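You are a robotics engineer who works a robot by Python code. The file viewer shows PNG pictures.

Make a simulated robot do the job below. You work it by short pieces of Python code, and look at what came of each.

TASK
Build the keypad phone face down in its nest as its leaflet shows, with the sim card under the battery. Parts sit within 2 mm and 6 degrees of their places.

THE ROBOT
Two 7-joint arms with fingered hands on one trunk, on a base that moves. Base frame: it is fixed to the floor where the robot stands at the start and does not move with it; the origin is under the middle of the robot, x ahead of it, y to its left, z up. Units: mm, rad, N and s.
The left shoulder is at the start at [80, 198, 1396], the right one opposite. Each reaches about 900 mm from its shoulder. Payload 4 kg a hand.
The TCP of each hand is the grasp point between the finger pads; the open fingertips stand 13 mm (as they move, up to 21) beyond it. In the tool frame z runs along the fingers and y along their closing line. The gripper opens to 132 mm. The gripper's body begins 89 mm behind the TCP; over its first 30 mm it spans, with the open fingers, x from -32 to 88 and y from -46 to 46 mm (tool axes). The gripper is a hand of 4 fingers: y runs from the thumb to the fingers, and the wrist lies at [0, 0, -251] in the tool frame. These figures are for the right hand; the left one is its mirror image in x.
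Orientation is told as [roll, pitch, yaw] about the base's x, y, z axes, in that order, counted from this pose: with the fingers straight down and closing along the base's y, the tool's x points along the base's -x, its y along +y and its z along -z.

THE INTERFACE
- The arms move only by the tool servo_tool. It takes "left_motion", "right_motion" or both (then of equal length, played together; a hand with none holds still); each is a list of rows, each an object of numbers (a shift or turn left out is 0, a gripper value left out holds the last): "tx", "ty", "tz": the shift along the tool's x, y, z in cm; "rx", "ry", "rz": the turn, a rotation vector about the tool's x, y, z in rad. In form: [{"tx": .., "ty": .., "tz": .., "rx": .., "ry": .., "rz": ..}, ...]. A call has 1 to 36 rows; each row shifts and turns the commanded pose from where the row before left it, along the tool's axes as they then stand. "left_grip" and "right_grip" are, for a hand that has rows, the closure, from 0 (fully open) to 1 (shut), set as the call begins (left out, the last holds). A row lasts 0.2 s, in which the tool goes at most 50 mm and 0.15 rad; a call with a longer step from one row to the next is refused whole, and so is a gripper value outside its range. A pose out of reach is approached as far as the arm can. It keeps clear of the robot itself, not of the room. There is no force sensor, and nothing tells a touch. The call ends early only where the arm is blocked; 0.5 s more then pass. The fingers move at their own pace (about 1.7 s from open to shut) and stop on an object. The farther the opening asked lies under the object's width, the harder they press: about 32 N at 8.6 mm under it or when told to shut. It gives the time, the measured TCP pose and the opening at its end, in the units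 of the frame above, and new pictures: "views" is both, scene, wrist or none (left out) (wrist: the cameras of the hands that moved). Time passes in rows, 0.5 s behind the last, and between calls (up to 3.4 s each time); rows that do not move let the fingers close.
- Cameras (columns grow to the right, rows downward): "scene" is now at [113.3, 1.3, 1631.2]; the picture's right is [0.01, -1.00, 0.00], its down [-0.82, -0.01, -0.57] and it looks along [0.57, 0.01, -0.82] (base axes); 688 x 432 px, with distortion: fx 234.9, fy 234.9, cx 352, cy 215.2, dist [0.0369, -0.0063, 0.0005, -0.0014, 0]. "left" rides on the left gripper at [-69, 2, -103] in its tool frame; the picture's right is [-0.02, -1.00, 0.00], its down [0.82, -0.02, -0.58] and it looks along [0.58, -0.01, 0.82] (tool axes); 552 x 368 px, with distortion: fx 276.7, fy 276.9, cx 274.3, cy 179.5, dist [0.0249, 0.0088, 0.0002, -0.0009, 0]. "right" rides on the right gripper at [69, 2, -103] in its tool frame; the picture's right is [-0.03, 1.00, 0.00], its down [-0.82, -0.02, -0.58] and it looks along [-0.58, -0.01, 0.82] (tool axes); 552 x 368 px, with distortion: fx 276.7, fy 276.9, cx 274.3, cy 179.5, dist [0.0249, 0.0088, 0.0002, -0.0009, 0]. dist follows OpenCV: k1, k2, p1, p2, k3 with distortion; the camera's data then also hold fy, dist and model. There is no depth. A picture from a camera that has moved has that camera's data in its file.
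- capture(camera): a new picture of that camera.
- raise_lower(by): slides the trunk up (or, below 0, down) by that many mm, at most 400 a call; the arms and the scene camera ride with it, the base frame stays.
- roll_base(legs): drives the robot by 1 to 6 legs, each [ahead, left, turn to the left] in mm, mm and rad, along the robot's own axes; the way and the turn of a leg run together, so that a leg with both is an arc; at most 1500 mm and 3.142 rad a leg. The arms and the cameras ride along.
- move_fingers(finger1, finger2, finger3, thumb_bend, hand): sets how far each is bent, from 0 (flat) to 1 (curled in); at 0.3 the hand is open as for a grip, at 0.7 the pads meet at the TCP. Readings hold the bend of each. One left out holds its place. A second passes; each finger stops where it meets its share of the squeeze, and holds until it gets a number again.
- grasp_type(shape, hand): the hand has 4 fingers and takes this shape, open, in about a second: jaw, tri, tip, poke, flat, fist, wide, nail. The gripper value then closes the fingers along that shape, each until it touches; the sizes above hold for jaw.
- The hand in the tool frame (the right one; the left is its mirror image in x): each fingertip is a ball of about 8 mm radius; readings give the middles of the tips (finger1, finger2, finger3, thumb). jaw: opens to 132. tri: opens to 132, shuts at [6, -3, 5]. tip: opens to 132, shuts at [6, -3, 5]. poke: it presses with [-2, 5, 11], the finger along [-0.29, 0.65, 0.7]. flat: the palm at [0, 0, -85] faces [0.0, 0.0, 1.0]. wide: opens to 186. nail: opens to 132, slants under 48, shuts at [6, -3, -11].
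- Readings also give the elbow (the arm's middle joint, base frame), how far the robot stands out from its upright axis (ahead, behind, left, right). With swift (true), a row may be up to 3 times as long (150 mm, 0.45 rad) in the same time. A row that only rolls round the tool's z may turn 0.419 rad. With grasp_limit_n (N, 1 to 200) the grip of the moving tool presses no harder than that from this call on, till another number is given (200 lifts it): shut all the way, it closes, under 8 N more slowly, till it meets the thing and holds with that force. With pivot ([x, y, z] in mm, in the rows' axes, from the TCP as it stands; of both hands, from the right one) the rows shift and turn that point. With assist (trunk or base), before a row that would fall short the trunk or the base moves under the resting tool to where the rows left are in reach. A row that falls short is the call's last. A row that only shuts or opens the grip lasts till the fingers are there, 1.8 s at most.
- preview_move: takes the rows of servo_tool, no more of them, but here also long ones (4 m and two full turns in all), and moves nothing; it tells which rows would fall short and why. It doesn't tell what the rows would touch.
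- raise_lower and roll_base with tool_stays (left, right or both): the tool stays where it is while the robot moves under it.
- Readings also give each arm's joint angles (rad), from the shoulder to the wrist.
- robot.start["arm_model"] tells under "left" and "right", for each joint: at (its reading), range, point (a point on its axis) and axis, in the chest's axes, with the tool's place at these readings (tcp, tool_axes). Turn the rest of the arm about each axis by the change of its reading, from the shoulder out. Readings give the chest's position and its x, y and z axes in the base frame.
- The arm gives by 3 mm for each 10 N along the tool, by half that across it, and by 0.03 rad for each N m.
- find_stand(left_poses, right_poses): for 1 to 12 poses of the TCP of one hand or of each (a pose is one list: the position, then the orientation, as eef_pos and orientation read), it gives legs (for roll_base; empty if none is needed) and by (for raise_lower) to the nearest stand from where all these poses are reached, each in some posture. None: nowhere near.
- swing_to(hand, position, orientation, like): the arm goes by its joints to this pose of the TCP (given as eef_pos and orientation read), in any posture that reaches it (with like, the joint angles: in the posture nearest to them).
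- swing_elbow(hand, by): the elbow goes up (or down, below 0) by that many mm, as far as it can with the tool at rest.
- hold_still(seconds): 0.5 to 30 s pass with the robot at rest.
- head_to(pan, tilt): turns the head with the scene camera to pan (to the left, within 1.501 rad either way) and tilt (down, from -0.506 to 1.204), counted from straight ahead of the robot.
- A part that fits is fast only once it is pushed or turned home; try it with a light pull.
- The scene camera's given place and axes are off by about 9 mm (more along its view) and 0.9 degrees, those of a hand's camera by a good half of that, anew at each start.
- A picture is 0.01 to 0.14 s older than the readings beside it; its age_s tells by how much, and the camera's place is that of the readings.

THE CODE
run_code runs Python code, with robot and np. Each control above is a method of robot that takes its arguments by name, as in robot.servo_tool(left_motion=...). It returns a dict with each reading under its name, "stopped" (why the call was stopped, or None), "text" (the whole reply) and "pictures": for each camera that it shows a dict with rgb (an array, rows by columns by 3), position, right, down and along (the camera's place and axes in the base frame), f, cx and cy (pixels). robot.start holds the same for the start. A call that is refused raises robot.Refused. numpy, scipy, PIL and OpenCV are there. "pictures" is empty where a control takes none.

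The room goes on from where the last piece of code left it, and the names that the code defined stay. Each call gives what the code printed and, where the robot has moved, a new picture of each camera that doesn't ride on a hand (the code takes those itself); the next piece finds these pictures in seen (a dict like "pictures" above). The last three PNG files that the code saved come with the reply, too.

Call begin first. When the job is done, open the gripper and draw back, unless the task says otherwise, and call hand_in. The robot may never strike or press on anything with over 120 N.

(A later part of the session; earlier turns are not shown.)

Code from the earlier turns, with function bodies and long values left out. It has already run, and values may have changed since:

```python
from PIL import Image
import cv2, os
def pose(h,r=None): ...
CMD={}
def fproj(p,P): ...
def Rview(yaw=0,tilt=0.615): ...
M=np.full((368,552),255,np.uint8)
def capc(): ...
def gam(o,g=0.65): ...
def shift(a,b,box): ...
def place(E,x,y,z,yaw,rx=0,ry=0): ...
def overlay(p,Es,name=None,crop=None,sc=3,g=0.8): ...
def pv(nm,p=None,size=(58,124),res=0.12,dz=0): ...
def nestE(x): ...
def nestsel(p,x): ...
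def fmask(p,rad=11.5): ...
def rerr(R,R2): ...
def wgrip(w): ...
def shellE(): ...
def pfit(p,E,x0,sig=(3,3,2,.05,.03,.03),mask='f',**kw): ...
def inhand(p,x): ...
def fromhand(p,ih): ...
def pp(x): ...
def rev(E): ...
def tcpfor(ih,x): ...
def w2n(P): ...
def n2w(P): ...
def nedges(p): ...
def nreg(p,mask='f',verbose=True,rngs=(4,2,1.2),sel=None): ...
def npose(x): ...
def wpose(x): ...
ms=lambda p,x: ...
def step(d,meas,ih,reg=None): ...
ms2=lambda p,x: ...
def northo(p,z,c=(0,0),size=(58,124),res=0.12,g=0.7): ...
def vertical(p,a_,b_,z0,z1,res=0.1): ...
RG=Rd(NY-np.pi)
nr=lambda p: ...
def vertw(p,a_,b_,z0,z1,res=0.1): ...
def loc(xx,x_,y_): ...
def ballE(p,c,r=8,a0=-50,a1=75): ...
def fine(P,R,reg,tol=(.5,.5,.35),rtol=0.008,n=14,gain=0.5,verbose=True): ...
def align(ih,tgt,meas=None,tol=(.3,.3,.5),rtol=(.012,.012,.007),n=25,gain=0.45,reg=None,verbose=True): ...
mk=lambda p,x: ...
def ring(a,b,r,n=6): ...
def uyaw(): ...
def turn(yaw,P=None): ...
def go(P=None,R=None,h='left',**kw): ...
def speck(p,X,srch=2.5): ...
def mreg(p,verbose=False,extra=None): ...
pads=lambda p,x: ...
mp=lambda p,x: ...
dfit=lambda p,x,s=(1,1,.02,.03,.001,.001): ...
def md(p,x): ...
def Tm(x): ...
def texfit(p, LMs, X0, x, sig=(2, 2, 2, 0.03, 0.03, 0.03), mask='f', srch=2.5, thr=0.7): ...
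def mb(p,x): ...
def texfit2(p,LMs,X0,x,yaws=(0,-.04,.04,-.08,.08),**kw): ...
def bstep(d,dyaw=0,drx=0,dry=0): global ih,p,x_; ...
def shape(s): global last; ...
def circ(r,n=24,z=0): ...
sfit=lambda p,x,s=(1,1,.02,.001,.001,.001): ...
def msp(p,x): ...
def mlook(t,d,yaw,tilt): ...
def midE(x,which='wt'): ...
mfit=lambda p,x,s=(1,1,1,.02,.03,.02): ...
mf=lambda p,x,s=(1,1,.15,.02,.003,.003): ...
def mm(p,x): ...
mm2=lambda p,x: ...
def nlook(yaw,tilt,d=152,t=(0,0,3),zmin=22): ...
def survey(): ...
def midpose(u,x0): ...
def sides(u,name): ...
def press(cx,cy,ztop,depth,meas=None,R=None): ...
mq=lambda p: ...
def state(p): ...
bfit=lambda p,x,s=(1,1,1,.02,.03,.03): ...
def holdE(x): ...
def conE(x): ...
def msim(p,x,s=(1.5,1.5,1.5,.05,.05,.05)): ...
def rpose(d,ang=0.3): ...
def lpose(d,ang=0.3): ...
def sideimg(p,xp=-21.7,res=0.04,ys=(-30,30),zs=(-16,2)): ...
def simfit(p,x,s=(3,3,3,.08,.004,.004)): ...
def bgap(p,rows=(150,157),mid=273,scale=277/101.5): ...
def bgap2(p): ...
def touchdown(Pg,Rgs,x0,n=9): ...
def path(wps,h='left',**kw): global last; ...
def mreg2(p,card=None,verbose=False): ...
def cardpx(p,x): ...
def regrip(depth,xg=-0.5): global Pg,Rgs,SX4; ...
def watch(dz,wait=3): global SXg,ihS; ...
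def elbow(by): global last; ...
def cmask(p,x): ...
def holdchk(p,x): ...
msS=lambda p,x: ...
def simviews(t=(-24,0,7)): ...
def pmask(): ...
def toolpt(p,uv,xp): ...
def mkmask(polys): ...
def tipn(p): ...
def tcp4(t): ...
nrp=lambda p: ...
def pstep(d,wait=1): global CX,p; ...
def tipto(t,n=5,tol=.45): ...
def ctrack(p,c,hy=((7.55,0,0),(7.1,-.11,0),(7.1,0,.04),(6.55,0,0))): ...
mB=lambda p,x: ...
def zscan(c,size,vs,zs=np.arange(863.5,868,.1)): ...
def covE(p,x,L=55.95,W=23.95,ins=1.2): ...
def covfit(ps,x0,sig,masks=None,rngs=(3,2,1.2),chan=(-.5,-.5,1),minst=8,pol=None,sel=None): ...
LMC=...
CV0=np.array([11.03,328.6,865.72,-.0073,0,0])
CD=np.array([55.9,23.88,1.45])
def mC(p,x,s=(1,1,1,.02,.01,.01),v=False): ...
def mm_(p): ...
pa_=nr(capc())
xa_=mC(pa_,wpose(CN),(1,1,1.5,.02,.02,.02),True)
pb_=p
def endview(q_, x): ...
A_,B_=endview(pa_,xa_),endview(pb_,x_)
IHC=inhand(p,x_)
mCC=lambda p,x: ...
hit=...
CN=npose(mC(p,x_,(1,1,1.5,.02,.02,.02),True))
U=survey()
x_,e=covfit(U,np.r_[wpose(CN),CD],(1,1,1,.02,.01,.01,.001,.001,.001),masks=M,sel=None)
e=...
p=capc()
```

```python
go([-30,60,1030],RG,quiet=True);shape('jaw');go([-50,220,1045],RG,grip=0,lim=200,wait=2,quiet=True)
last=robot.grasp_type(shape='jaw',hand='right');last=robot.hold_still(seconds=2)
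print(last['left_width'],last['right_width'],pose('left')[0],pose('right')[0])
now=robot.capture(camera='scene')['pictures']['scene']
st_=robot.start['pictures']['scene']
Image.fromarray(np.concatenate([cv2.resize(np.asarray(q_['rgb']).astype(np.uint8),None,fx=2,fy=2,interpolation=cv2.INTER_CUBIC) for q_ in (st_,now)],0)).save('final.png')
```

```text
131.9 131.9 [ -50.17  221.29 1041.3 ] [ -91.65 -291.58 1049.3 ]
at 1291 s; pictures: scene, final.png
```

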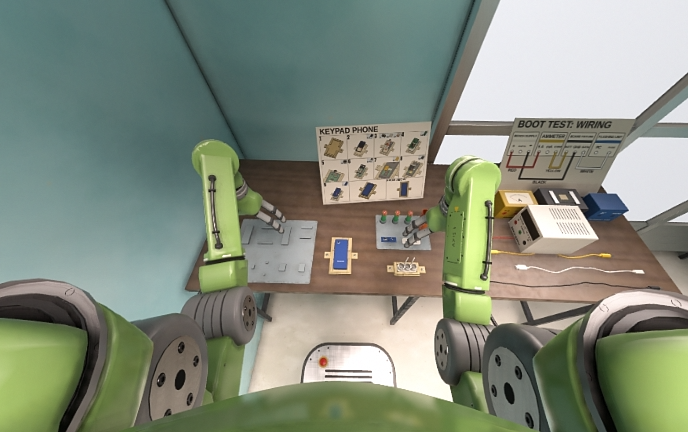

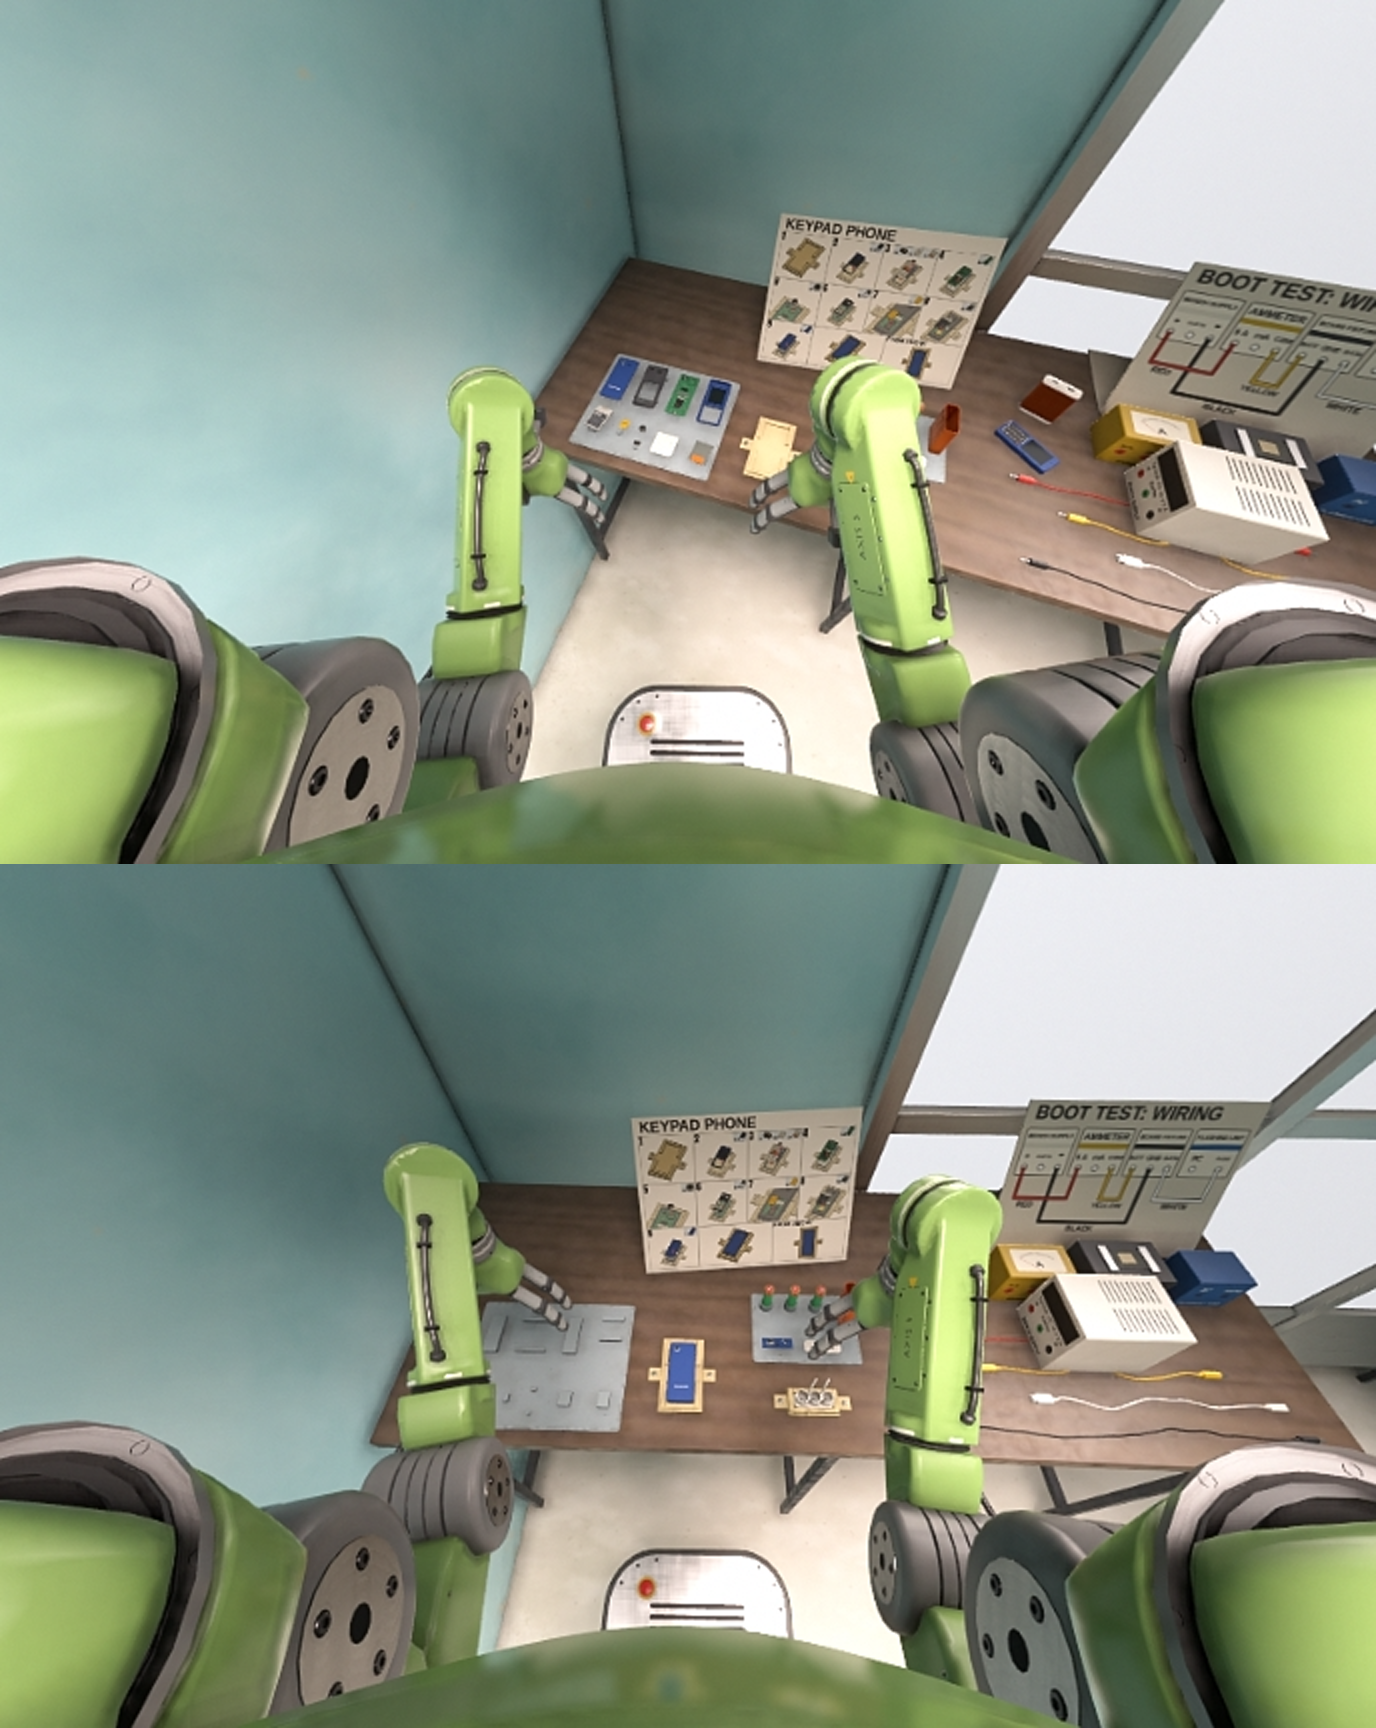

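Request:
hand_in()

```text
Handed in.
```

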